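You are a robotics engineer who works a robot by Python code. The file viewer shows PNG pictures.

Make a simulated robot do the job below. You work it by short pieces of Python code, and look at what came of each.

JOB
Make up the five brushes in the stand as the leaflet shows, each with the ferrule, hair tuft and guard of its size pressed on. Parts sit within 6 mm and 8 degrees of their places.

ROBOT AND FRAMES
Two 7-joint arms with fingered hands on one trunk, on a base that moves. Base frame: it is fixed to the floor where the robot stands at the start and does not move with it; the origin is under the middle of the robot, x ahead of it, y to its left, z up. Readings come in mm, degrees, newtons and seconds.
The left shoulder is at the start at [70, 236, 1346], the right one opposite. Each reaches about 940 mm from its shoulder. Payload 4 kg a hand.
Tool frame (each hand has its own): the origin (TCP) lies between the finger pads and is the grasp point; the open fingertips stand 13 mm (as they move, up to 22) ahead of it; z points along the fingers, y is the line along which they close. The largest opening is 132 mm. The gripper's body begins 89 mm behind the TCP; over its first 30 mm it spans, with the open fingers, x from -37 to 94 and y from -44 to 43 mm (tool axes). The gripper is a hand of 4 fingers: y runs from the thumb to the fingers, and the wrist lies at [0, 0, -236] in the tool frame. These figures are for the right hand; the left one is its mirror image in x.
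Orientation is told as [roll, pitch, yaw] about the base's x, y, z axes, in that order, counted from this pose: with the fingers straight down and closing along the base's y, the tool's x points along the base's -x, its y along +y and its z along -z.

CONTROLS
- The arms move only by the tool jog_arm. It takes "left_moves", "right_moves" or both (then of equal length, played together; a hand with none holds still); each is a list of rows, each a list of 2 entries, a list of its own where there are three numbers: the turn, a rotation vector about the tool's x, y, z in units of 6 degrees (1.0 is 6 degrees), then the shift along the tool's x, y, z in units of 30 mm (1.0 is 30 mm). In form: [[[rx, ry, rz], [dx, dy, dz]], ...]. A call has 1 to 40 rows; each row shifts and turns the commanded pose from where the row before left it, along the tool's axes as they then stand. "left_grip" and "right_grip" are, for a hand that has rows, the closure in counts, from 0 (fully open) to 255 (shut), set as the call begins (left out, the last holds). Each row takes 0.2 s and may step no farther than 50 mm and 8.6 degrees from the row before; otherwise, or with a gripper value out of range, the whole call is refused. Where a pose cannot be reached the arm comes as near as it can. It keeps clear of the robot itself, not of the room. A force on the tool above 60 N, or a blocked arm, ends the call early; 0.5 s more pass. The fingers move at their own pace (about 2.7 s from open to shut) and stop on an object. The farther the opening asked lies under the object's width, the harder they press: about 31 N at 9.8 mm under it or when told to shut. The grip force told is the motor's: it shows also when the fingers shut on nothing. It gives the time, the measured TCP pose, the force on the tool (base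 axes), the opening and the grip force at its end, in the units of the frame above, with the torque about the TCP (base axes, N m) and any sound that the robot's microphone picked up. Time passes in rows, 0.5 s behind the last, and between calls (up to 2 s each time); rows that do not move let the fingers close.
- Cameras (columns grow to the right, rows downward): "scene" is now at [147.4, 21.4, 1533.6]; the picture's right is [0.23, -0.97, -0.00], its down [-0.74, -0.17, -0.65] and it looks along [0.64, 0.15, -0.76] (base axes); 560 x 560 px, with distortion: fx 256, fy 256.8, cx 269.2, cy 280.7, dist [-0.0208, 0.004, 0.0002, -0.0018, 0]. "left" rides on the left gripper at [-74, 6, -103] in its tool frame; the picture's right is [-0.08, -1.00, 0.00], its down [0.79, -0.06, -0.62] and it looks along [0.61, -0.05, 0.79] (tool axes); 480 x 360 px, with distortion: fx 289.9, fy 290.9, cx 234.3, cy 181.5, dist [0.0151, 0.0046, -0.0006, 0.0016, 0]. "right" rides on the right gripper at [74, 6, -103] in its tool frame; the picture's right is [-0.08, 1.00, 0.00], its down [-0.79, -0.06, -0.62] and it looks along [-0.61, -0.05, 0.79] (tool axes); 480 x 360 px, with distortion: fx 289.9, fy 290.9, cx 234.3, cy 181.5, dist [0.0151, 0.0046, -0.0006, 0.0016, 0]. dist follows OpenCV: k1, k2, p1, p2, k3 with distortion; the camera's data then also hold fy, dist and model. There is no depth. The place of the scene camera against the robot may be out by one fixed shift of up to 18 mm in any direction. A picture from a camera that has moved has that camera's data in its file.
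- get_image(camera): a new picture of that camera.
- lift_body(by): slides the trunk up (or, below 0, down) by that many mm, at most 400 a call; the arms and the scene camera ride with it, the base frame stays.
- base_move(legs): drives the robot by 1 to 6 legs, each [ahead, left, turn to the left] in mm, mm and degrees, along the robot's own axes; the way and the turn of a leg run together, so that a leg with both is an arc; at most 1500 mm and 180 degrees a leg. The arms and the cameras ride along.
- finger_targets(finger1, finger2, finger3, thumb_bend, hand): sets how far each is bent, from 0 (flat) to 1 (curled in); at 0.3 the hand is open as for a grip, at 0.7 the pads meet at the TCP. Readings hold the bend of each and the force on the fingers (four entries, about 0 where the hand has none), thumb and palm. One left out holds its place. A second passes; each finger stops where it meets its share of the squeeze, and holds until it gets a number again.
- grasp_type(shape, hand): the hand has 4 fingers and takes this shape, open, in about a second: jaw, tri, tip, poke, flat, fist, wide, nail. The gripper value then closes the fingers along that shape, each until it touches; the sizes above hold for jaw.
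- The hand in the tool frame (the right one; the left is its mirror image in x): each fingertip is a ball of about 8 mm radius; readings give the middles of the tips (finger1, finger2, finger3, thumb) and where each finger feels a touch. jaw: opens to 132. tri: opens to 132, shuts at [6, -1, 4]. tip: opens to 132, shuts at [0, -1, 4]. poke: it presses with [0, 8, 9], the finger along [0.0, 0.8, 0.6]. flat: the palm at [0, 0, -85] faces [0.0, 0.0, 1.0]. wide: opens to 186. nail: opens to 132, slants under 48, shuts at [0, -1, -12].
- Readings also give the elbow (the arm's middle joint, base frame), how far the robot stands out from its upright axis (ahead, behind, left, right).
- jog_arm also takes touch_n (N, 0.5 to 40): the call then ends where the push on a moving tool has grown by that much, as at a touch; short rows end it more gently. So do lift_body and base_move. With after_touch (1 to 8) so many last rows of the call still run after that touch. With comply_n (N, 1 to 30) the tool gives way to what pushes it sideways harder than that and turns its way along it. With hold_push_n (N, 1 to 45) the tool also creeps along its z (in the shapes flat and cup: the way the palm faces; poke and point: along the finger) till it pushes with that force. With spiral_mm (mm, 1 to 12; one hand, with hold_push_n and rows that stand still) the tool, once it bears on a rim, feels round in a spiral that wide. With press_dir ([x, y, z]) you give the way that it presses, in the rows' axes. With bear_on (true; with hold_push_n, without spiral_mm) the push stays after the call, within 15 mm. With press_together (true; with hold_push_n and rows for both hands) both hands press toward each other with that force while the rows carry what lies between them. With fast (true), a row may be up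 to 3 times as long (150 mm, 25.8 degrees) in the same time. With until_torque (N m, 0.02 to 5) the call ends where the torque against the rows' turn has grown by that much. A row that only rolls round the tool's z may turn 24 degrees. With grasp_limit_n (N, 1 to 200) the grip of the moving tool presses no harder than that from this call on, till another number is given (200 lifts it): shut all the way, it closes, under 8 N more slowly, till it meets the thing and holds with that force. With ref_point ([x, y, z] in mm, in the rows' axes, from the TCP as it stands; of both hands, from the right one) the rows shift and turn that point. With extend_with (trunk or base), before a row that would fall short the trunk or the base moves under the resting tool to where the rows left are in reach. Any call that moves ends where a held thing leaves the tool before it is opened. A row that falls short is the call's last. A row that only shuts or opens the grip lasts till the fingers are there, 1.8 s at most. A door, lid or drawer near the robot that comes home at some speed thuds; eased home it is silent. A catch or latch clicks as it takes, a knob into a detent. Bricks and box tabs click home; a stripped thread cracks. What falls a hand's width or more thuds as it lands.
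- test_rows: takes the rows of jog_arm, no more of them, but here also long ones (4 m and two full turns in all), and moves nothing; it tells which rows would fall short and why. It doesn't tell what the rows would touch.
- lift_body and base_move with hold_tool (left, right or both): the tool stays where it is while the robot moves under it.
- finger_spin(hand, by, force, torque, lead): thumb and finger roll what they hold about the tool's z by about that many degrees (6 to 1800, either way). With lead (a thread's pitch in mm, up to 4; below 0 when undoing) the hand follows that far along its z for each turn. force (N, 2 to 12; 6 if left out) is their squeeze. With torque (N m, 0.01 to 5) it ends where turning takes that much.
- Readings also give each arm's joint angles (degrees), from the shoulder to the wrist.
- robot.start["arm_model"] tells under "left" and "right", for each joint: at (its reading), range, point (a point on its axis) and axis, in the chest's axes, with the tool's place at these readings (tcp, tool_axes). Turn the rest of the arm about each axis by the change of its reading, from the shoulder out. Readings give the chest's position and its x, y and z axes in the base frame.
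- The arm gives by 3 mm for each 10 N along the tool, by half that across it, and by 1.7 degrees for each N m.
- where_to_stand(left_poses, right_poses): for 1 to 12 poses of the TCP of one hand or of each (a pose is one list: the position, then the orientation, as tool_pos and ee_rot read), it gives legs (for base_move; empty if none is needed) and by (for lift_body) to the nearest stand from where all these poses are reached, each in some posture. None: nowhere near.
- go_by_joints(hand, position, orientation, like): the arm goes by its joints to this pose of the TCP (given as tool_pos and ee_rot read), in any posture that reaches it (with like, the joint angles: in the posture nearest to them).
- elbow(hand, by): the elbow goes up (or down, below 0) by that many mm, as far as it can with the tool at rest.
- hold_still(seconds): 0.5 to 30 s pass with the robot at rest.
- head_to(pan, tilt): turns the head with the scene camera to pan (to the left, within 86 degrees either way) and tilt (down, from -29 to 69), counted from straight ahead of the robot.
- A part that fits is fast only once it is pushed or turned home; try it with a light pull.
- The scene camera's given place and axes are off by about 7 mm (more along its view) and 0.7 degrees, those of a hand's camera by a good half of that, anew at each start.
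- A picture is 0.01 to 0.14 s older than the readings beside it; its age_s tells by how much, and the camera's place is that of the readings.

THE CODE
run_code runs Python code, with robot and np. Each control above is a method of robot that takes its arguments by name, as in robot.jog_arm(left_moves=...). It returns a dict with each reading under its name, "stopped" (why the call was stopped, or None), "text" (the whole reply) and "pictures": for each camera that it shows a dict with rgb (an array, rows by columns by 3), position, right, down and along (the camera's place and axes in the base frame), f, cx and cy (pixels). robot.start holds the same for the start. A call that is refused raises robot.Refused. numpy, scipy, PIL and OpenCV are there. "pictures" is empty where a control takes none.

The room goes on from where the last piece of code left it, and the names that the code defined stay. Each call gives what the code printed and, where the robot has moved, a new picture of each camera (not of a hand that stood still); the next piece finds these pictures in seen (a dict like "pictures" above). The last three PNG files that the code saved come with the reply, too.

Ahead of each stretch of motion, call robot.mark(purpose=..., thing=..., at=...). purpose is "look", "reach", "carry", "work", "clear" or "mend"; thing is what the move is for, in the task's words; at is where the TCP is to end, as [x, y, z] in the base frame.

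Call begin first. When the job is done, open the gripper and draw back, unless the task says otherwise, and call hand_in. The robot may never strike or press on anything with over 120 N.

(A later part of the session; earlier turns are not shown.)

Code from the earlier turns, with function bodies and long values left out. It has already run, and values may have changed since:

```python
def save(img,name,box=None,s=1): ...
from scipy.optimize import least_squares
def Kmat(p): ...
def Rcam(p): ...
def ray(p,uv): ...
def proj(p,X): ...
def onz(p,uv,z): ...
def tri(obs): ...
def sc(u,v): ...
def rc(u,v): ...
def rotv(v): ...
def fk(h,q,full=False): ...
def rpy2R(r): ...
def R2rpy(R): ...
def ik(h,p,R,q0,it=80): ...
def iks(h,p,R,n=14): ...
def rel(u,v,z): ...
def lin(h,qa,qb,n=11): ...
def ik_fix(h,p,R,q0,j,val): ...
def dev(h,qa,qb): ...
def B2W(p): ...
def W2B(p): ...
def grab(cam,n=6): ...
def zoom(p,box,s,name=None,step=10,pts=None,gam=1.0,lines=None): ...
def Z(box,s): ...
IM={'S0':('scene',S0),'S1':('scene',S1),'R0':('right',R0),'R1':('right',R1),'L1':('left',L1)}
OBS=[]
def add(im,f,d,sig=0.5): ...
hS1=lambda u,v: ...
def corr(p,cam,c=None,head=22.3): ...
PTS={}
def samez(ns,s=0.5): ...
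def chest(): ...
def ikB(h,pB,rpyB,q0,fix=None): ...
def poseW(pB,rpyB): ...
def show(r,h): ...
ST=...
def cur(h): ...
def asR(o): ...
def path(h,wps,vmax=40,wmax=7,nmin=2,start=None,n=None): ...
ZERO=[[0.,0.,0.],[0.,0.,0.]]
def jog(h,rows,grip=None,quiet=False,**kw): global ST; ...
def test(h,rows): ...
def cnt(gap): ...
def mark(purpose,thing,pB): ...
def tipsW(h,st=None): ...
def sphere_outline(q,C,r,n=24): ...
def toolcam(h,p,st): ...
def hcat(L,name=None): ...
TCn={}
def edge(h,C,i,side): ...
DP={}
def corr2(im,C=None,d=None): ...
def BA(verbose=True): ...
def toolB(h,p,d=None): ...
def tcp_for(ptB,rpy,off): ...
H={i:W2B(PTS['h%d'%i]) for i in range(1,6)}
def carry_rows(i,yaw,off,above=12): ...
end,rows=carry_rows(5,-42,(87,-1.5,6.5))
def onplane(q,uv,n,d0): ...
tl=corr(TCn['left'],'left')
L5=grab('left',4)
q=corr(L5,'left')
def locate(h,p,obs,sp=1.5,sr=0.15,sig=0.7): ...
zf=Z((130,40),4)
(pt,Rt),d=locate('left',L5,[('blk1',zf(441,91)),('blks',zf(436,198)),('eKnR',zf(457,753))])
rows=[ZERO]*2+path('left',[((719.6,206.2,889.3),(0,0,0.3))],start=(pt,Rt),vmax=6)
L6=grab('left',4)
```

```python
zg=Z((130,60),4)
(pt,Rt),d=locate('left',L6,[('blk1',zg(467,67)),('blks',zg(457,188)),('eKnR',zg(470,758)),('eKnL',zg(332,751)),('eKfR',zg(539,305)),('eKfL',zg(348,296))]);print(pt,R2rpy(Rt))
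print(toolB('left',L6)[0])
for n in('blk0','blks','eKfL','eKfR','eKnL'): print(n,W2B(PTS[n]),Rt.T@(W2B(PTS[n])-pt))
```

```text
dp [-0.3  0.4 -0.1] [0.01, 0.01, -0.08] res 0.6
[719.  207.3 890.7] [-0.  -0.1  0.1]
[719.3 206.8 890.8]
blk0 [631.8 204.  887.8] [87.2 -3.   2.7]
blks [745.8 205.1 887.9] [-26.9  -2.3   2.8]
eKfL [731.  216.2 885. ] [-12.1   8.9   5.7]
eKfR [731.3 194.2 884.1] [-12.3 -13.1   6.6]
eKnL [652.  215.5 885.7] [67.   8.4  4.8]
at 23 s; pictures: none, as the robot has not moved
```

```python
rows=[[[0,0,0.07],[-0.5/30,-1.1/30,1.8/30]]]+[ZERO]*6
jog('left',rows,grip=255,grasp_limit_n=22)
def fing(h): print('ff',ST[h+'_finger forces'],'tips',ST[h+'_fingertips'],'touch',ST.get(h+'_touch'),'bend',ST[h+'_bend'])
fing('left')
def carry_rows(i,yaw,off,above=12,start=None):
    p,R=start or cur('left');o=(0,-90,yaw)
    end=tcp_for(H[i]+[0,0,above],o,off)
    mid=np.array([712,0.82*p[1]+0.18*end[1],992])
    pre=end+np.array([18,0.25*(p[1]-end[1]),22])
    return end,path('left',[(p+[0,0,9],R,1.2),(p+[1,-1,40],(0,-12,0),1.3),(mid,(0,-55,yaw*.3)),(pre,(0,-88,yaw*.88)),(end,o,3)],vmax=42,wmax=7.5,start=(p,R))
end,rows=carry_rows(5,-42,(87,-1.3,1.0))
print(len(rows));t=test('left',rows);print({k:v for k,v in t.items() if k!='text'})
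```

```text
left t 25.1 stop None B [719.6 206.2 888.5] [-0.1 -0.2 -0.3] F [2.1 0.7 0.2] T [0.03, 0.01, -0.02] gap 14.5 gf 15.0 q [17.0, 11.0, -6.9, 85.0, 50.4, -106.4, 44.4]
ff [5.9, 5.3, 5.8, 0.0, 15.2, 0.0] tips [[-22.8, 15.2, 5.0], [-0.4, 13.4, 4.4], [22.8, 14.2, 4.8], [0.1, -15.7, 2.5]] touch [[-21.1, 10.2, 5.2], [-0.3, 8.5, 5.3], [23.4, 8.5, 4.6], [0.0, -9.5, 2.6]] bend [0.66, 0.66, 0.67, 0.65]
25
left hand would fall short: row 8, 9, 10, 11, 12, 13, 14, 15, 16, 17, 18, 19, 20, 21, 22, 23, 24, 25 (row 8: the arm would meet the robot's body; short by 18.0 mm and 7.0 degrees; another posture of the arm reaches the last pose; with extend_with the robot looks for a place from which the rows are in reach)
left fingertips at the last pose, as now bent (base frame): [[717.0, -67.0, 1030.0], [717.0, -68.0, 1007.0], [717.0, -68.0, 984.0], [705.0, -96.0, 1007.0]]
{'stopped': None, 'left hand would fall short': "row 8, 9, 10, 11, 12, 13, 14, 15, 16, 17, 18, 19, 20, 21, 22, 23, 24, 25 (row 8: the arm would meet the robot's body; short by 18.0 mm and 7.0 degrees; another posture of the arm reaches the last pose; with extend_with the robot looks for a place from which the rows are in reach)", 'left fingertips at the last pose, as now bent (base frame)': [[717.0, -67.0, 1030.0], [717.0, -68.0, 1007.0], [717.0, -68.0, 984.0], [705.0, -96.0, 1007.0]], 'pictures': {}}
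at 25 s; pictures: scene, left
```

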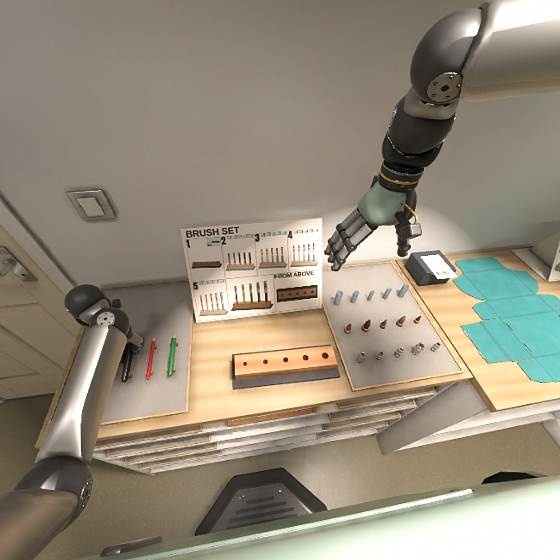

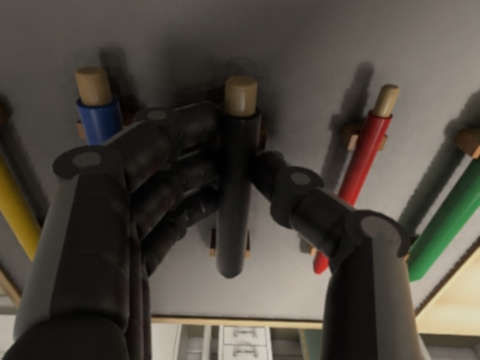

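```python
def ok(h,rows,verbose=True):
    t=robot.test_rows(**{h+'_moves':rows});bad=[k for k in t if 'short' in k]
    if bad and verbose: print(t[bad[0]][:12],'...',t[bad[0]][t[bad[0]].find('('):][:110])
    return not bad
p,R=cur('left');o=(0,-90,-42);end=tcp_for(H[5]+[0,0,12],o,(87,-1.3,1.0))
for um,vm,zm,pm,ym in((705,150,990,-55,-12),(730,180,985,-60,-12),(750,170,985,-60,-15),(740,120,985,-55,-20),(740,200,975,-60,-30),(720,120,985,-60,0),(760,150,985,-55,-25)):
    rows=path('left',[(p+[0,0,9],R,1.2),(p+[0.15*(um-p[0]),0,38],(0,-15,0),1.3),((um,vm,zm),(0,pm,ym)),((0.5*(um+end[0]),-150,1028),(0,-88,-36)),(end,o,3)],vmax=42,wmax=7.5)
    print(um,vm,zm,pm,ym,len(rows),ok('left',rows))
```

```text
row 7, 8, 9, ... (row 7: the arm would meet the robot's body; short by 8.0 mm and 4.0 degrees; another posture of the arm reach
705 150 990 -55 -12 25 False
730 180 985 -60 -12 27 True
750 170 985 -60 -15 27 True
740 120 985 -55 -20 25 True
740 200 975 -60 -30 29 True
720 120 985 -60 0 25 True
760 150 985 -55 -25 27 True
at 25 s; pictures: scene
```

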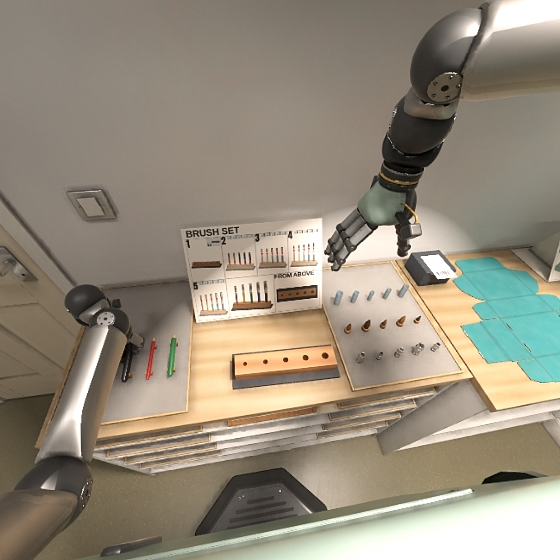

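```python
def simrows(rows,start):
    p,R=start;out=[]
    for rv,d in rows:
        p=p+R@(np.array(d)*30);R=R@rotv(np.radians(np.array(rv)*6));out.append((p,R))
    return out
def carry_rows(i,yaw,off,above=12,start=None,um=742):
    p,R=start or cur('left');o=(0,-90,yaw)
    end=tcp_for(H[i]+[0,0,above],o,off);dv=p[1]-end[1]
    return end,path('left',[(p+[0,0,9],R,1.2),(p+[4,0,42],(0,-15,0),1.3),((um,p[1]-0.16*dv,997),(0,-55,yaw*.45)),((0.5*(um+end[0])-10,end[1]+0.35*dv,1028),(0,-88,yaw*.86)),(end,o,3)],vmax=42,wmax=7.5,start=(p,R))
end,rows=carry_rows(5,-42,(87,-1.3,1.5))
print([ (pp+RR@[87,0,0]).round().tolist() for pp,RR in simrows(rows,cur('left'))][::2])
if ok('left',rows):
    mark("carry","black handle",end+[0,0,-45])
    jog('left',rows);fing('left');print(end)
```

```text
[[633.0, 207.0, 889.0], [633.0, 207.0, 902.0], [642.0, 206.0, 909.0], [657.0, 195.0, 915.0], [676.0, 172.0, 921.0], [694.0, 137.0, 925.0], [701.0, 84.0, 929.0], [696.0, 5.0, 934.0], [683.0, -83.0, 939.0], [666.0, -163.0, 941.0], [648.0, -236.0, 937.0], [630.0, -308.0, 927.0], [621.0, -344.0, 920.0]]
row 7, 8, 9, ... (row 7: the arm would meet the robot's body; short by 4.0 mm and 2.0 degrees; another posture of the arm reach
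at 25 s; pictures: scene
```

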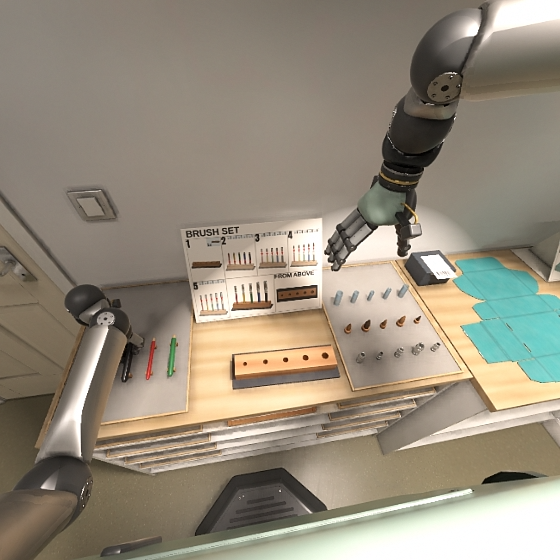

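```python
def carry_rows(i,yaw,off,above=12,start=None,um=755,zm=990):
    p,R=start or cur('left');o=(0,-90,yaw)
    end=tcp_for(H[i]+[0,0,above],o,off);dv=p[1]-end[1]
    return end,path('left',[(p+[0,0,9],R,1.2),(p+[0.22*(um-p[0]),0,39],(0,-15,0),1.3),((um,p[1]-0.16*dv,zm),(0,-55,yaw*.45)),((0.5*(um+end[0])-10,end[1]+0.35*dv,1026),(0,-88,yaw*.86)),(end,o,3)],vmax=42,wmax=7.5,start=(p,R))
def carry(i,yaw,off,name,above=12,start=None):
    for um in(752,760,770):
        end,rows=carry_rows(i,yaw,off,above,start,um)
        if ok('left',rows):
            mark("carry",name,end+[0,0,-45]);jog('left',rows);fing('left');print(um,end);return end
    print('NO PATH')
end=carry(5,-42,(87,-1.3,1.5),"black handle")
```

```text
code17:30: UserWarning: Gimbal lock detected. Setting third angle to zero since it is not possible to uniquely determine all angles.
  if not quiet: show(ST,h)
left t 32.6 stop None B [ 620.9 -345.9 1006.4] [-41.7 -90.    0. ] F [ 0.3  0.2 -0.7] T [-0.0, -0.01, 0.01] gap 14.1 gf 15.2 q [-15.8, -6.8, -41.2, 93.1, -2.2, 4.0, 74.4]
ff [4.6, 4.8, 5.2, 0.1, 14.4, 0.1] tips [[-23.0, 14.1, 4.8], [-0.4, 13.4, 4.4], [22.0, 12.9, 4.7], [0.1, -15.7, 2.5]] touch [[-22.6, 9.3, 5.2], [-0.1, 8.0, 5.7], [23.8, 8.0, 5.1], [-0.1, -8.7, 4.1]] bend [0.66, 0.67, 0.67, 0.65]
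752 [ 621.1 -344.5 1006.9]
at 33 s; pictures: scene, left
```

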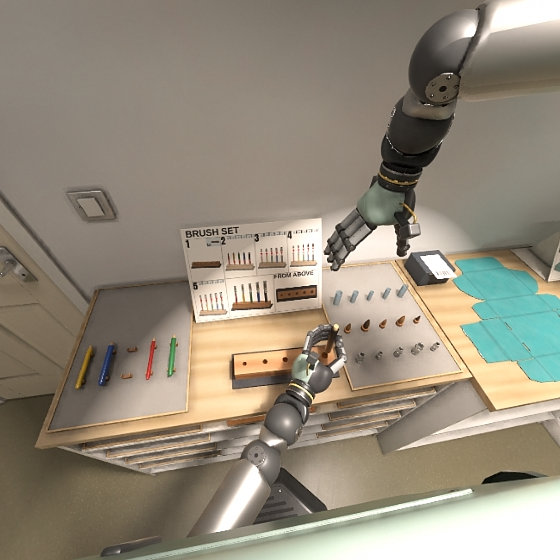

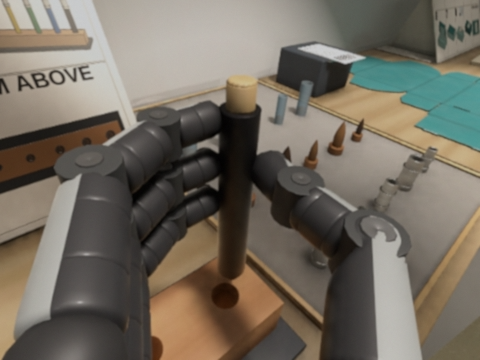

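```python
import warnings;warnings.filterwarnings('ignore')
L7=grab('left',8);q=corr(L7,'left');ST7=ST
zoom(L7,(140,225,320,360),6,'a.png',gam=.6,pts=proj(q,[PTS[n] for n in('h5','h4','sBR','sFR','mFR')]))
zoom(L7,(260,70,450,270),6,'b.png',gam=.9,pts=proj(q,[PTS[a+b] for a in 'gtf' for b in 'ABCDE']))
zoom(L7,(190,60,290,200),6,'c.png',gam=.6)
```

```text
at 33 s; pictures: a.png, b.png, c.png
```

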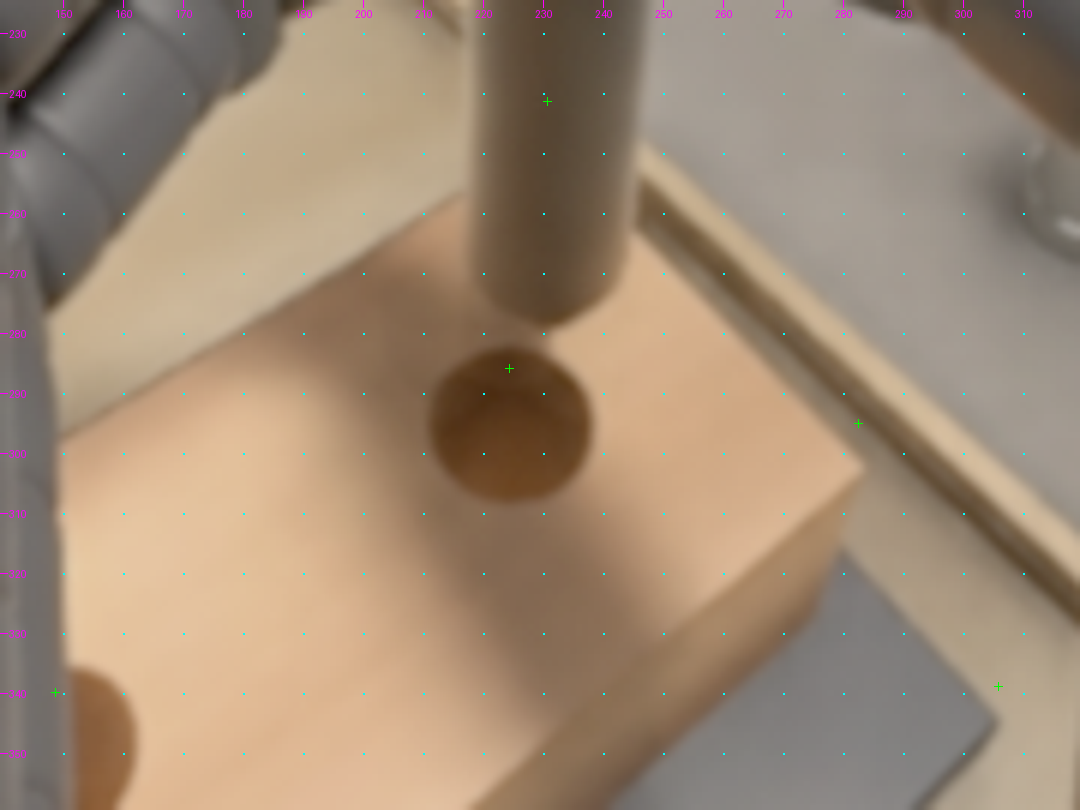

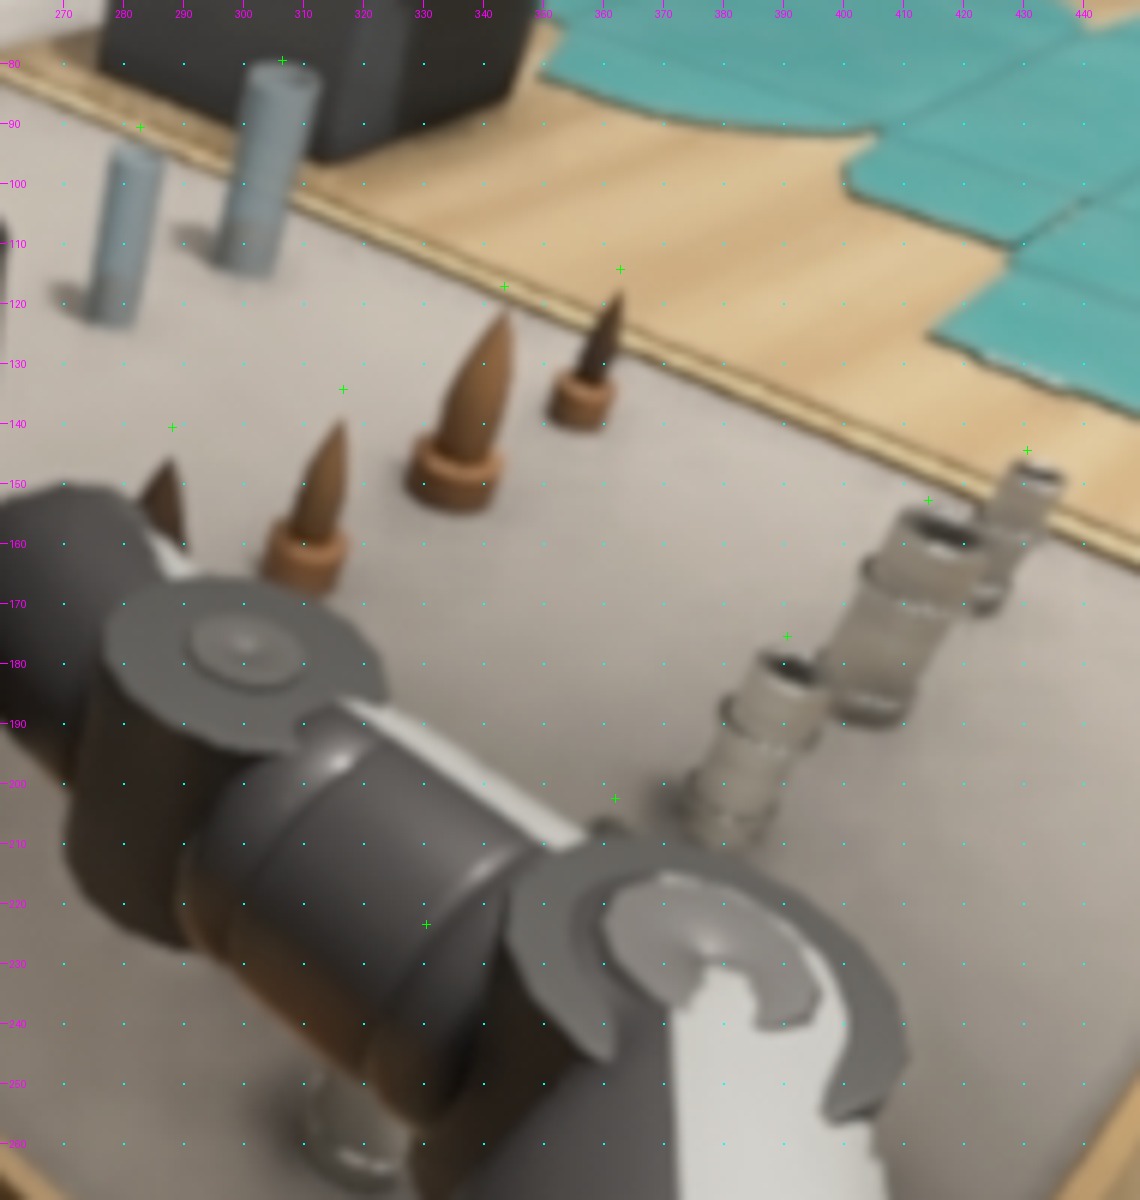

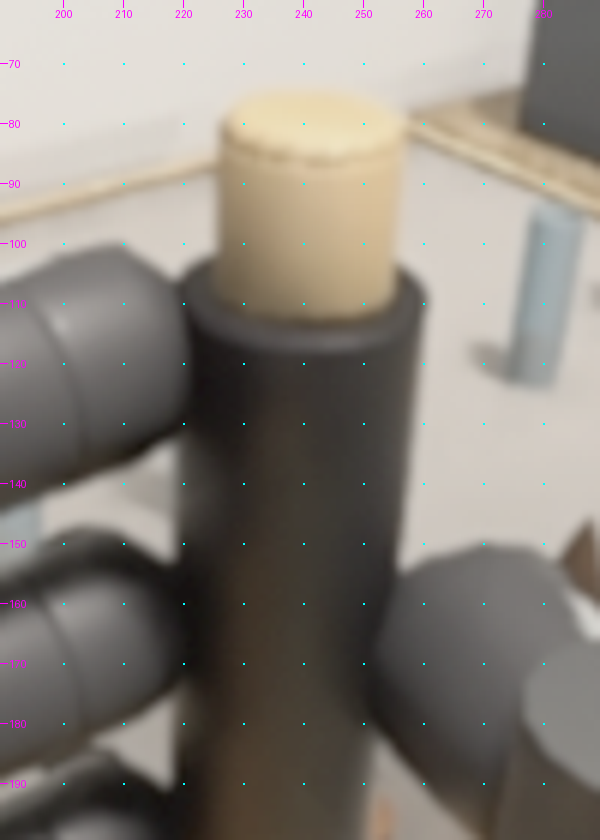

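```python
IM['L7']=('left',L7)
add('L7',Z((140,225),6),{'h5':(511,424),'sFR':(866,467),'mFR':(999,722)},0.5)
add('L7',Z((260,70),6),{'gD':(137,151),'gE':(285,73),'tB':(173,457),'tC':(343,418),'tD':(508,305),'tE':(621,289),'fC':(794,668),'fD':(946,532),'fE':(1040,473)},0.6)
IM['L5']=('left',L5);IM['L6']=('left',L6)
add('L6',zg,{'blk1':(467,67),'blks':(457,188),'eKnR':(470,758),'eKnL':(332,751),'eKfR':(539,305),'eKfL':(348,296)},0.8)
for n in BA(): print(n,W2B(PTS[n]),end='; ')
pt,Rt=toolB('left',L7,DP['L7']);print(pt,toolB('left',L7)[0],cur('left')[0])
print('hole in tool',Rt.T@(W2B(PTS['h5'])-pt))
```

```text
S1 rms 0.27 [-0.12, 0.02, -0.02, 0.01, 0.01, -0.01] []
R1 rms 0.4 [0.2, 0.01, 0.03, 0.0, -0.05, -0.01] []
R0 rms 0.25 [-0.04, 0.03, -0.17, 0.03, 0.02, -0.01] []
S0 rms 0.45 [0.09, -0.07, -0.0, -0.04, -0.02, 0.01] [('RtBR', [-2.3, 0.3])]
L1 rms 0.72 [-0.31, 0.07, 0.03, 0.02, 0.11, -0.03] []
L2 rms 0.13 [0.02, -0.35, -0.23, -0.04, -0.01, -0.03] []
L3 rms 0.15 [0.88, 0.47, -0.05, 0.05, -0.06, 0.02] []
L4 rms 0.4 [-0.64, -0.24, 0.24, -0.02, 0.05, 0.0] []
L7 rms 0.23 [0.21, -0.1, 0.19, -0.03, -0.03, -0.02] []
L6 rms 0.23 [-0.18, 0.17, -0.01, 0.02, 0.01, -0.04] []
scene [2.22, 2.75, -0.54, 0.06, 0.6, -0.32, -2.14, -0.06, -13.09]
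right [5.88, 0.67, -7.3, -0.15, 0.18, 0.23]
left [0.5, 0.39, -7.76, -0.31, -0.05, 0.12]
LtFR [541.4  36.4 865.2]; RtBR [ 990.  -744.6  865.1]; RtFL [ 529.3 -404.9  865.2]; RtFR [ 531.7 -742.4  865.2]; blk0 [633.  204.3 886. ]; blk1 [759.9 205.4 885.9]; blks [747.4 205.2 886. ]; blu0 [632.5 264.1 884.2]; blu1 [759.2 264.3 884.2]; blus [747.7 264.5 884.2]; eGfL [733.3  94.  881.8]; eKfL [732.6 216.3 883.3]; eKfR [732.9 194.3 882.6]; eKnL [653.2 215.6 883.8]; eKnR [652.9 194.1 883.5]; eRfL [732.9 152.3 879.9]; fA [ 607.  -452.6  907.6]; fB [ 607.  -512.1  898.4]; fC [ 607.6 -572.7  903.3]; fD [ 607.5 -632.6  909.7]; fE [ 606.9 -692.1  901.1]; gA [ 814.5 -451.2  929.7]; gB [ 815.9 -511.7  919.2]; gC [ 816.1 -571.5  911.9]; gD [ 817.4 -632.4  914.1]; gE [ 816.6 -691.5  923. ]; grn0 [633.2  84.3 882.9]; grn1 [760.2  85.4 882.9]; grns [748.3  85.3 882.9]; h1 [ 628.7 -122.4  906.4]; h2 [ 626.3 -178.4  906.4]; h3 [ 624.1 -233.9  906.4]; h4 [ 621.7 -290.3  906.4]; h5 [ 619.2 -344.8  906.4]; mBR [ 668.5 -385.2  868.3]; mFL [581.  -83.5 868.1]; mFR [ 568.4 -381.1  868.2]; red0 [633.  144.4 880.8]; red1 [759.6 145.7 880.8]; reds [747.8 145.3 880.8]; sBR [ 645.8 -374.   906.3]; sFR [ 590.2 -371.6  906.5]; tA [ 704.9 -451.4  913.4]; tB [ 705.8 -511.2  919.9]; tC [ 706.7 -571.7  907.6]; tD [ 706.5 -631.1  916.2]; tE [ 706.4 -690.5  904. ]; yel0 [631.3 321.3 886.9]; yel1 [757.8 321.6 886.9]; [ 622.9 -346.7 1007.8] [ 622.7 -346.4 1007.5] [ 620.9 -345.9 1006.4]
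hole in tool [101.4  -1.3  -3.8]
at 33 s; pictures: none, as the robot has not moved
```

```python
def circle(C,ax,r,n=40):
    ax=np.array(ax,float);ax/=np.linalg.norm(ax);a=np.cross(ax,[0.31,0.53,0.79]);a/=np.linalg.norm(a);b=np.cross(ax,a);t=np.linspace(0,2*np.pi,n+1)
    return np.array(C)+r*(np.outer(np.cos(t),a)+np.outer(np.sin(t),b))
def rev_lines(q,base,ax,prof):
    ax=np.array(ax,float);ax/=np.linalg.norm(ax);L=[];l=[];r_=[]
    for h,r in prof:
        C=np.array(base)+ax*h;L.append(proj(q,circle(C,ax,r)))
        d=q['position']-C;d-=ax*(d@ax);D=np.linalg.norm(d);d/=D;s=np.cross(ax,d);k=r/D
        l.append(C+r*(k*d+np.sqrt(1-k*k)*s));r_.append(C+r*(k*d-np.sqrt(1-k*k)*s))
    return L+[proj(q,l),proj(q,r_)]
def hprof(d,dt): return [(0,d*.27),(8,d/2),(114.5,d/2),(114.5,dt/2),(126.8,dt/2)]
tl=corr(TCn['left'],'left')
for z0 in(1,3,5):
    a=onplane(tl,(241.6,80.3),(0,0,1),z0);b=onplane(tl,(239.3,108.6),(0,0,1),z0);c=onplane(tl,(231,268),(0,0,1),z0);print(z0,a,b,c)
q=corr2('L7');t=np.linspace(0,6.28,20)
print('hole dia',np.linalg.norm(onz(q,(210.7,295),906.4)-onz(q,(238.4,295),906.4)))
ims=[]
for z0 in (1,3,5):
    a=onplane(tl,(241.6,80.3),(0,0,1),z0);c=onplane(tl,(231,268),(0,0,1),z0);ax=(a-c)/np.linalg.norm(a-c)
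    print(a-ax*126.8)
    ims.append(zoom(L7,(205,65,270,315),4,gam=.6,lines=rev_lines(tl,a-ax*126.8,ax,hprof(16.8,13.6))))
hcat(ims,'a.png')
```

```text
1 [-40.4   0.2   1. ] [-29.    0.1   1. ] [78.2 -3.9  1. ]
3 [-39.7   0.1   3. ] [-28.1  -0.1   3. ] [81. -4.  3.]
5 [-39.  -0.   5.] [-27.2  -0.2   5. ] [83.9 -4.2  5. ]
hole dia 18.549675158354884
[86.4 -4.1  1. ]
[87.  -4.2  3. ]
[87.7 -4.3  5. ]
at 33 s; pictures: a.png
```

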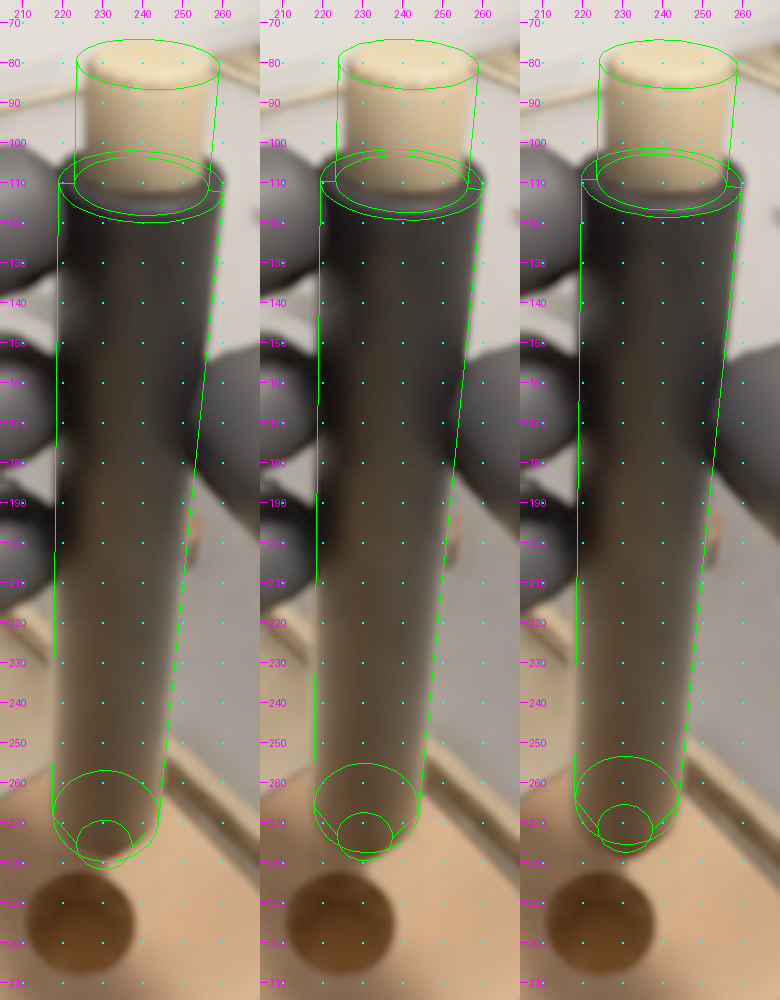

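```python
def upright(Rt,axT,want=(0,0,1)):
    a=Rt@np.array(axT,float);a/=np.linalg.norm(a);w=np.array(want,float);w/=np.linalg.norm(w);c=np.cross(a,w)
    return rotv(c/np.linalg.norm(c)*np.arcsin(np.linalg.norm(c)))@Rt
def orient(R): # tool z yaw/pitch and roll, for horizontal hand
    return np.degrees([np.arctan2(R[1,2],R[0,2]),np.arcsin(R[2,2]),np.arcsin(R[2,1])]).round(1)
foot=np.array([87,-4.2,3.]);axT=np.array([-126.7,4.3,0])
H={i:W2B(PTS['h%d'%i]) for i in range(1,6)}
Rn=upright(Rt,axT)
w1=tcp_for(H[5]+[0,0,4],Rn,foot);w2=tcp_for(H[5]+[0,0,-42],Rn,foot)
rows=path('left',[(w1,Rn,3),(w2,Rn)],start=(pt,Rt),vmax=5)
if ok('left',rows):
    mark("carry","black handle",w2);jog('left',rows,touch_n=5);fing('left');print(w2)
```

```text
left t 36.3 stop stopped in row 15 (left hand): the force on the tool changed by as much as was asked; the commanded pose now lies on the row's line, as far along as the tool got B [ 616.9 -341.6  954.8] [  85.2  -88.3 -127. ] F [-1.1  0.5  1.6] T [0.0, 0.01, -0.03] gap 14.2 gf 20.5 q [-14.2, -6.4, -40.2, 84.3, -2.9, 12.0, 73.7]
ff [6.1, 6.4, 6.0, 0.1, 18.8, 0.1] tips [[-23.0, 14.1, 4.8], [-0.4, 13.4, 4.4], [22.0, 12.9, 4.7], [0.1, -15.7, 2.5]] touch [[-23.0, 8.9, 5.2], [-0.3, 8.5, 4.9], [23.3, 7.7, 5.0], [0.7, -10.5, 3.6]] bend [0.67, 0.67, 0.67, 0.65]
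[ 617.8 -341.9  951.5]
at 36 s; pictures: scene, left
```

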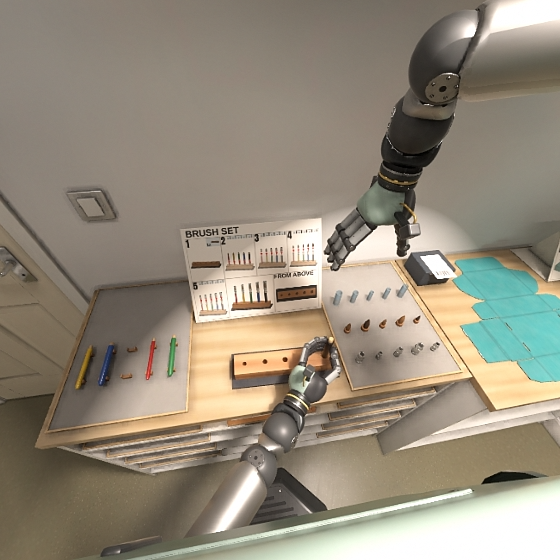

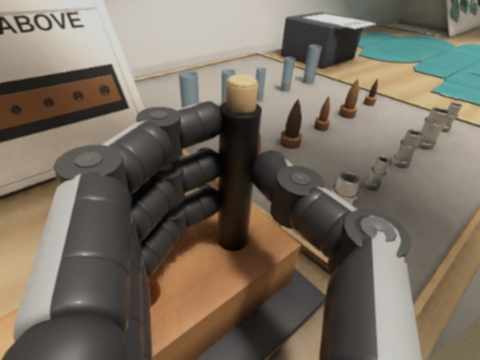

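```python
L8=grab('left',8);ST8=ST
def down(h,d,n=1):
    p,R=cur(h);return [[[0.,0.,0.],[float(x) for x in R.T@np.array([0,0,-d/n])/30]] for i in range(n)]
mark("work","black handle",cur('left')[0])
jog('left',down('left',3,3),touch_n=10);fing('left');print([l for l in ST['text'].split('\n') if 'sound' in l or 'heard' in l])
q=corr(L8,'left')
zoom(L8,(165,35,335,165),7,'a.png',gam=.9,pts=proj(q,[PTS[a+b] for a in 'gtf' for b in 'ABCDE']))
zoom(L8,(320,70,480,210),7,'b.png',gam=.9,pts=proj(q,[PTS[a+b] for a in 'gtf' for b in 'ABCDE']))
zoom(L8,(130,200,340,360),5,'c.png',gam=.6,pts=proj(q,[PTS[n] for n in('h5','h4','sBR','sFR','mFR')]))
```

```text
left t 37.3 stop None B [ 616.4 -341.7  954.4] [  94.7  -88.1 -136.2] F [0.5 0.2 6.2] T [-0.05, -0.01, 0.01] gap 14.3 gf 22.3 q [-14.1, -6.5, -40.2, 83.8, -2.9, 12.5, 73.6]
ff [6.1, 7.0, 6.3, 0.0, 18.9, 0.0] tips [[-23.0, 14.1, 4.8], [-0.4, 13.4, 4.4], [22.0, 12.9, 4.7], [0.1, -15.7, 2.5]] touch [[-22.8, 9.7, 4.7], [-0.2, 8.2, 4.3], [23.2, 8.5, 5.3], [0.1, -9.4, 2.6]] bend [0.66, 0.67, 0.67, 0.65]
[]
at 37 s; pictures: scene, left, a.png, b.png, c.png
```

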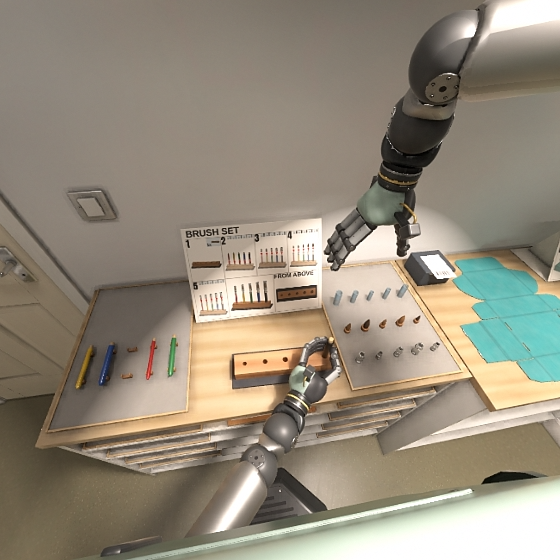

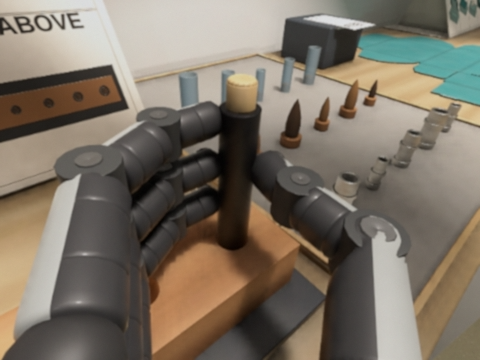

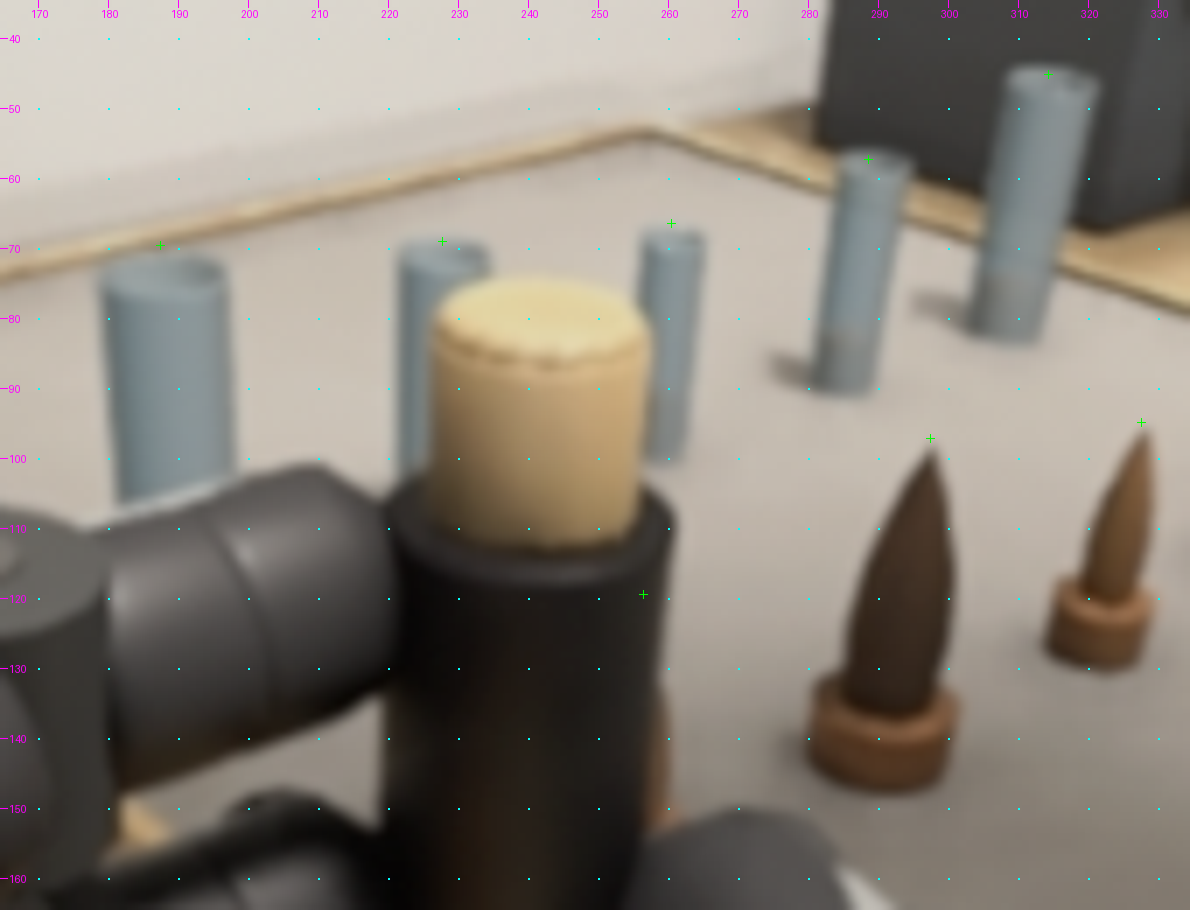

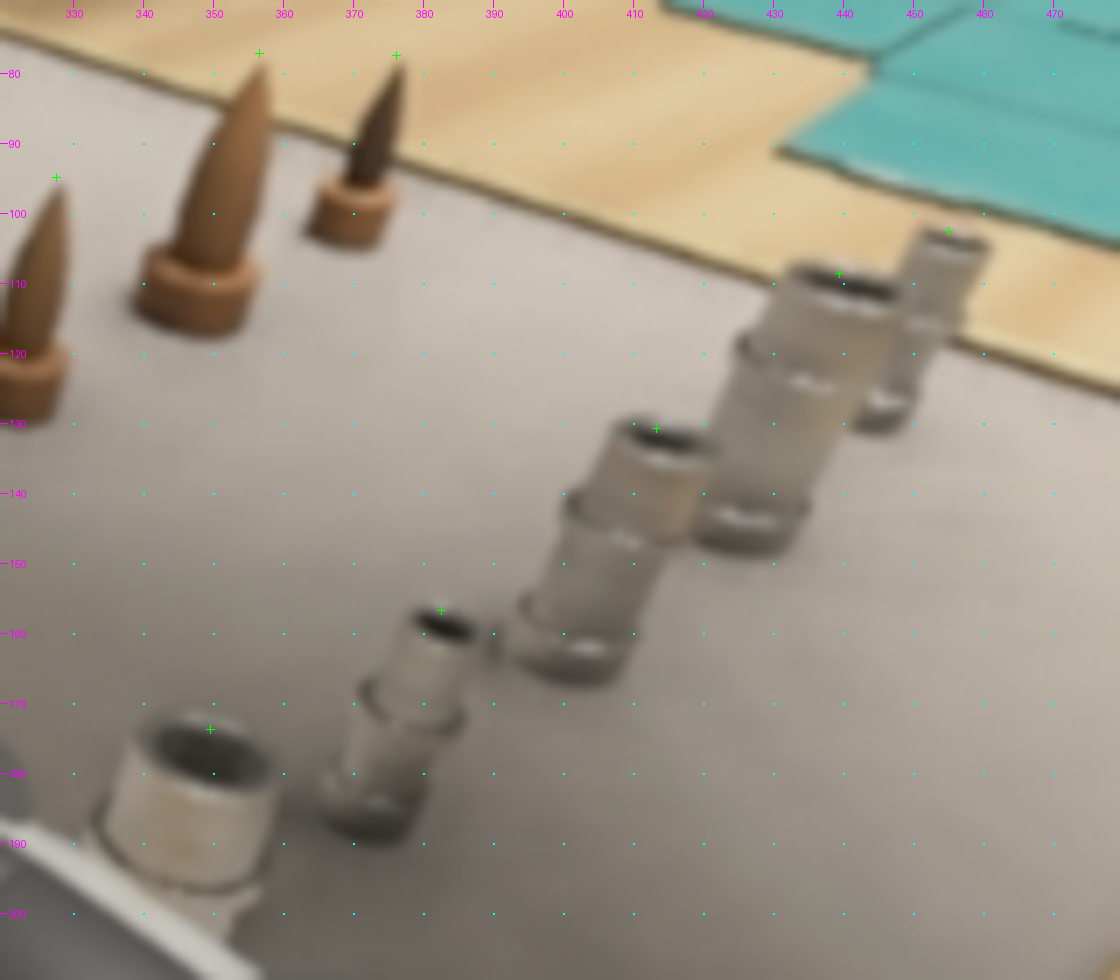

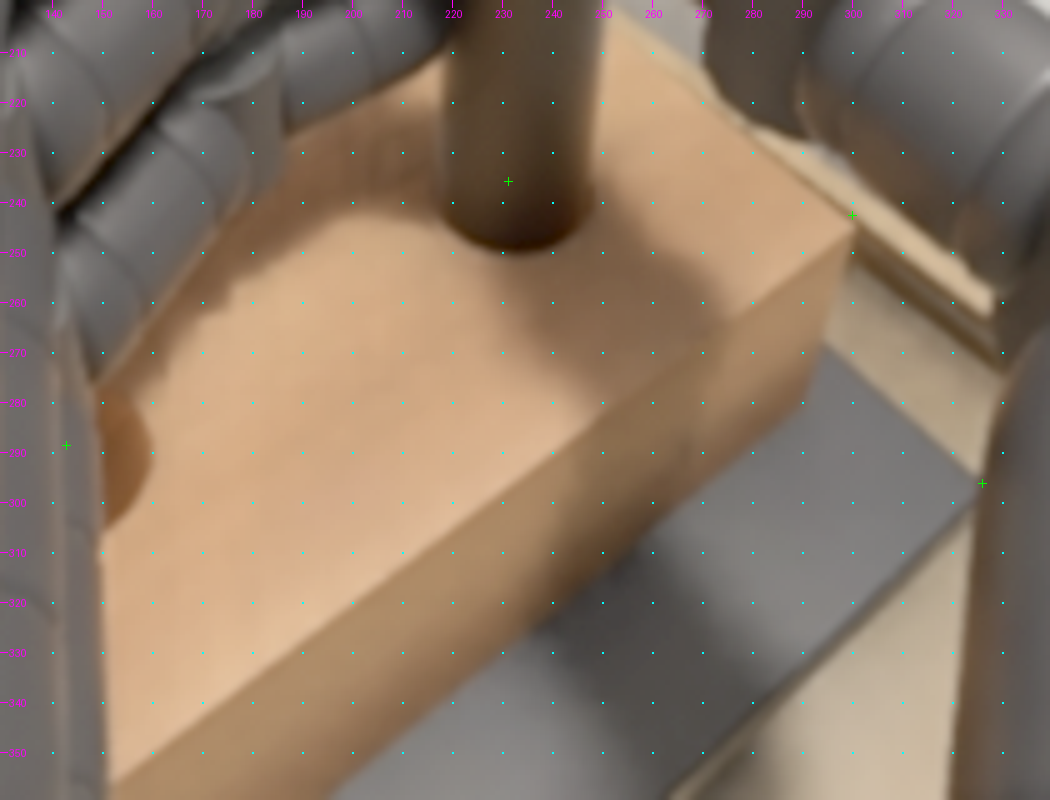

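```python
IM['L8']=('left',L8)
add('L8',Z((165,35),7),{'gA':(164,273),'gB':(443,252),'gC':(673,238),'gD':(875,161),'gE':(1052,80),'tB':(934,445),'tC':(1146,425),'RtBR':(648,127)},0.6)
add('L8',Z((320,70),7),{'tD':(265,60),'tE':(401,60),'fA':(208,754),'fB':(444,626),'fC':(666,441),'fD':(846,286),'fE':(954,241)},0.6)
add('L8',Z((130,200),5),{'sFR':(857,225)},0.6)
OBS[:]=[o for o in OBS if not(o[0]=='S0' and o[1]=='RtBR')]
for n in BA(): print(n,W2B(PTS[n]),end='; ')
H={i:W2B(PTS['h%d'%i]) for i in range(1,6)}
def grasp_pose(c):
    a=W2B(PTS[c+'0']);b=W2B(PTS[c+'1']);u=W2B(PTS['eKfL'])[0]-11.3
    return np.array([u,np.interp(u,[a[0],b[0]],[a[1],b[1]])+1.2,W2B(PTS['blk1'])[2]-(17-DIA[c])/2+2.3])
DIA={'red':10,'yel':11.8,'grn':13.5,'blu':15.2,'blk':17}
for c in DIA: print(c,grasp_pose(c))
def back_rows(g,yaw0=0.3,um=752):
    p,R=cur('left');dv=g[1]-p[1];yaw=orient(R)[0]
    return path('left',[(p+[0,0,1.5],R,1.5),(p-R[:,2]*38+[0,0,6],R,1.5),((640,p[1]+0.42*dv,1005),(0,-86,yaw*.8)),((um-8,g[1]-0.14*dv,985),(0,-52,yaw*.4)),(g+[5,0,40],(0,-14,0)),(g+[0,0,14],(0,-1,yaw0),1.3),(g,(0,0,yaw0),1.5)],vmax=44,wmax=7.8)
g=grasp_pose('blu');rows=back_rows(g)
print(len(rows),[pp.round().tolist() for pp,RR in simrows(rows,cur('left'))]);print(ok('left',rows))
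```

```text
S1 rms 0.28 [-0.09, 0.02, -0.01, 0.02, 0.01, 0.01] []
R1 rms 0.41 [0.27, 0.01, 0.04, 0.01, -0.06, -0.0] []
R0 rms 0.3 [-0.07, 0.01, -0.23, 0.01, 0.04, -0.02] []
S0 rms 0.32 [0.06, -0.05, -0.02, -0.04, -0.02, -0.01] []
L1 rms 0.66 [-0.29, 0.08, 0.02, 0.02, 0.1, -0.03] []
L2 rms 0.14 [0.01, -0.37, -0.3, -0.04, -0.01, -0.03] []
L3 rms 0.15 [0.9, 0.49, -0.03, 0.05, -0.06, 0.02] []
L4 rms 0.4 [-0.66, -0.24, 0.24, -0.02, 0.05, 0.0] []
L7 rms 0.23 [-0.08, -0.18, 0.06, -0.01, -0.0, -0.07] []
L6 rms 0.23 [-0.21, 0.17, -0.0, 0.02, 0.01, -0.04] []
L8 rms 0.2 [0.29, 0.09, 0.21, -0.01, -0.02, 0.04] []
scene [1.54, 2.64, 0.21, 0.1, 0.67, -0.28, -3.59, 0.05, -13.13]
right [6.11, 0.56, -7.18, -0.13, 0.1, 0.22]
left [0.59, -0.63, -7.82, -0.46, -0.09, 0.14]
LtFR [541.2  36.5 865. ]; RtBR [ 989.5 -745.   865. ]; RtFL [ 528.7 -405.1  865. ]; RtFR [ 530.9 -742.7  865. ]; blk0 [633.1 204.4 885.3]; blk1 [760.3 205.4 885.2]; blks [747.9 205.2 885.4]; blu0 [632.7 264.3 883.6]; blu1 [759.7 264.4 883.5]; blus [748.1 264.6 883.5]; eGfL [733.6  93.8 881.2]; eKfL [733.  216.3 882.7]; eKfR [733.3 194.3 882. ]; eKnL [653.5 215.7 883.4]; eKnR [653.2 194.1 883.1]; eRfL [733.2 152.3 879.3]; fA [ 607.3 -453.3  905.2]; fB [ 606.9 -512.8  896.8]; fC [ 607.  -573.2  902.6]; fD [ 607.1 -633.3  908.7]; fE [ 606.6 -693.   900. ]; gA [ 816.7 -452.4  925.7]; gB [ 816.9 -512.6  917.4]; gC [ 817.5 -573.1  909.1]; gD [ 817.3 -633.2  913.5]; gE [ 817.1 -692.8  921.7]; grn0 [633.4  84.1 882.5]; grn1 [760.5  85.4 882.4]; grns [748.6  85.2 882.4]; h1 [ 628.7 -122.4  905.7]; h2 [ 626.3 -178.4  905.7]; h3 [ 624.  -234.   905.7]; h4 [ 621.6 -290.4  905.7]; h5 [ 619.3 -345.2  905.6]; mBR [ 668.4 -385.6  867.3]; mFL [580.8 -83.5 867.2]; mFR [ 568.2 -381.5  867.2]; red0 [633.1 144.3 880.2]; red1 [760.1 145.7 880.2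]; reds [748.2 145.2 880.2]; sBR [ 645.5 -374.4  905.6]; sFR [ 590.2 -372.2  905.8]; tA [ 705.  -451.9  912.3]; tB [ 705.8 -511.7  919.3]; tC [ 706.5 -572.2  907.2]; tD [ 706.4 -632.   915.3]; tE [ 706.4 -691.5  903. ]; yel0 [631.5 321.3 886.4]; yel1 [758.3 321.8 886.4]; red [721.7 146.5 884. ]
yel [721.7 322.8 884.9]
grn [721.7  86.2 885.8]
blu [721.7 265.5 886.6]
blk [721.7 206.3 887.5]
28 [[616.0, -342.0, 954.0], [616.0, -342.0, 955.0], [613.0, -340.0, 956.0], [591.0, -323.0, 959.0], [589.0, -300.0, 964.0], [594.0, -268.0, 972.0], [602.0, -229.0, 982.0], [613.0, -187.0, 992.0], [624.0, -143.0, 1000.0], [636.0, -101.0, 1005.0], [648.0, -62.0, 1005.0], [664.0, -21.0, 1004.0], [683.0, 21.0, 1002.0], [702.0, 63.0, 999.0], [720.0, 102.0, 996.0], [734.0, 137.0, 992.0], [742.0, 166.0, 988.0], [744.0, 189.0, 983.0], [742.0, 209.0, 976.0], [739.0, 228.0, 967.0], [736.0, 245.0, 956.0], [732.0, 258.0, 945.0], [728.0, 265.0, 933.0], [725.0, 266.0, 920.0], [722.0, 266.0, 905.0], [722.0, 266.0, 894.0], [722.0, 266.0, 888.0], [722.0, 266.0, 887.0]]
row 23, 24,  ... (row 23: joint 5, 7 at its end (1 is at the shoulder); short by 11.0 mm and 6.0 degrees; another posture of th
False
at 37 s; pictures: scene
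```

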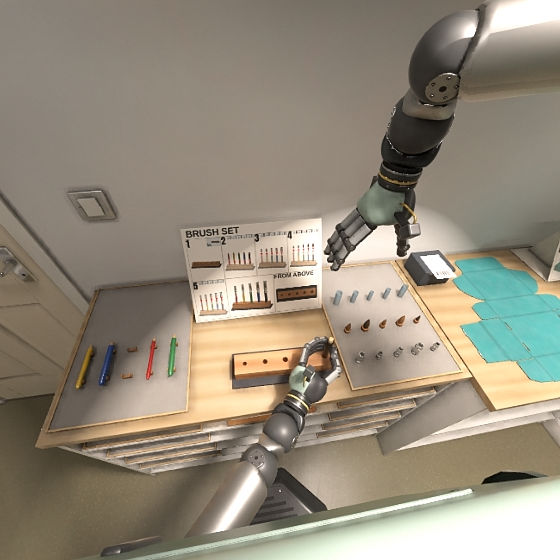

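```python
def back_rows(g,yaw0=0.3,um=752,y1=.8,y2=-17,rl=0):
    p,R=cur('left');dv=g[1]-p[1];yaw=orient(R)[0]
    return path('left',[(p+[0,0,1.5],R,2.5),(p-R[:,2]*38+[0,0,6],R,1.5),((640,p[1]+0.42*dv,1005),(0,-86,yaw*y1)),((um-8,g[1]-0.14*dv,985),(rl,-52,y2)),(g+[5,0,40],(rl*.5,-14,0)),(g+[0,0,14],(0,-1,yaw0),1.3),(g,(0,0,yaw0),1.5)],vmax=44,wmax=7.8)
for y1,y2,rl in((.6,0,0),(.5,10,0),(.4,20,0),(.6,0,10),(.6,0,-10),(.3,10,10)):
    print(y1,y2,rl,ok('left',back_rows(g,y1=y1,y2=y2,rl=rl)))
```

```text
row 23, 24,  ... (row 23: joint 5, 7 at its end (1 is at the shoulder); short by 12.0 mm and 6.0 degrees; another posture of th
0.6 0 0 False
0.5 10 0 True
0.4 20 0 True
0.6 0 10 True
row 23, 24,  ... (row 23: joint 5, 7 at its end (1 is at the shoulder); short by 11.0 mm and 5.0 degrees; another posture of th
0.6 0 -10 False
0.3 10 10 True
at 37 s; pictures: scene
```

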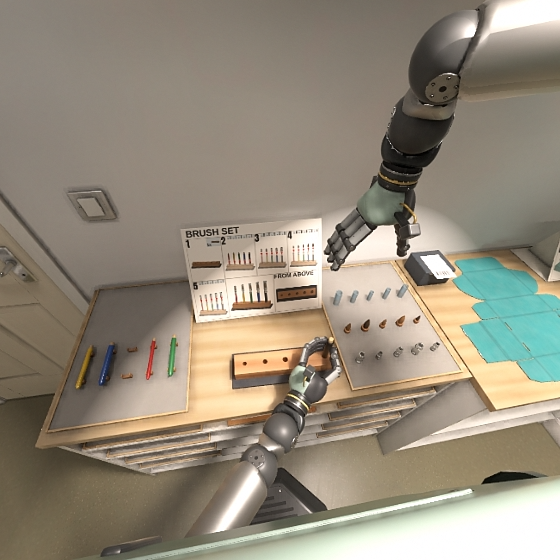

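```python
def release_left(name,gap=36):
    p,R=cur('left');e=p-R[:,2]*30+[0,0,4]
    mark("clear",name,e)
    jog('left',[ZERO]*2+path('left',[(e,R)],n=3),grip=cnt(gap))
def back_rows(g,yaw0=0.3,um=752,y1=.8,y2=-17,rl=0):
    p,R=cur('left');dv=g[1]-p[1];yaw=orient(R)[0]
    return path('left',[(p+[-4,0.1*dv,14],(0,-90,yaw*(0.75+.25*y1))),((640,p[1]+0.45*dv,1000),(0,-84,yaw*y1)),((um-8,g[1]-0.14*dv,982),(rl,-50,y2)),(g+[5,0,40],(rl*.5,-14,y2*.25)),(g+[0,0,14],(0,-1,yaw0),1.3),(g,(0,0,yaw0),1.5)],vmax=44,wmax=7.8)
def reach_handle(c,name,gap=None):
    g=grasp_pose(c)
    for y1,y2,rl in((.45,14,0),(.4,22,0),(.3,20,10),(.2,30,10)):
        rows=back_rows(g,y1=y1,y2=y2,rl=rl)
        if ok('left',rows):
            mark("reach",name,g);jog('left',rows,grip=None if gap is None else cnt(gap));print(g);return g
    print('NO PATH')
release_left("black handle")
g=reach_handle('blu',"blue handle")
L9=grab('left',4);q=corr(L9,'left')
zoom(L9,(170,60,310,290),5,'a.png',gam=.55,pts=proj(q,[PTS['blu1'],PTS['blus'],PTS['blu0']]))
print(toolB('left',L9)[0])
```

```text
left t 41.3 stop None B [ 594.3 -320.2  957.5] [  92.3  -88.2 -134. ] F [ 0.  -0.4 -0.2] T [0.02, 0.02, 0.02] gap 36.2 gf 0.1 q [-18.0, -3.2, -40.2, 89.0, -3.3, 12.4, 73.6]
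left t 47.4 stop None B [723.4 264.7 885.7] [-0.   0.1  0. ] F [ 0.2  0.7 -0.2] T [0.01, -0.01, 0.0] gap 36.2 gf 0.0 q [16.9, 5.0, 18.4, 84.7, -3.3, -102.2, 74.7]
[721.7 265.5 886.6]
[724.5 263.9 885.8]
at 47 s; pictures: scene, left, a.png
```

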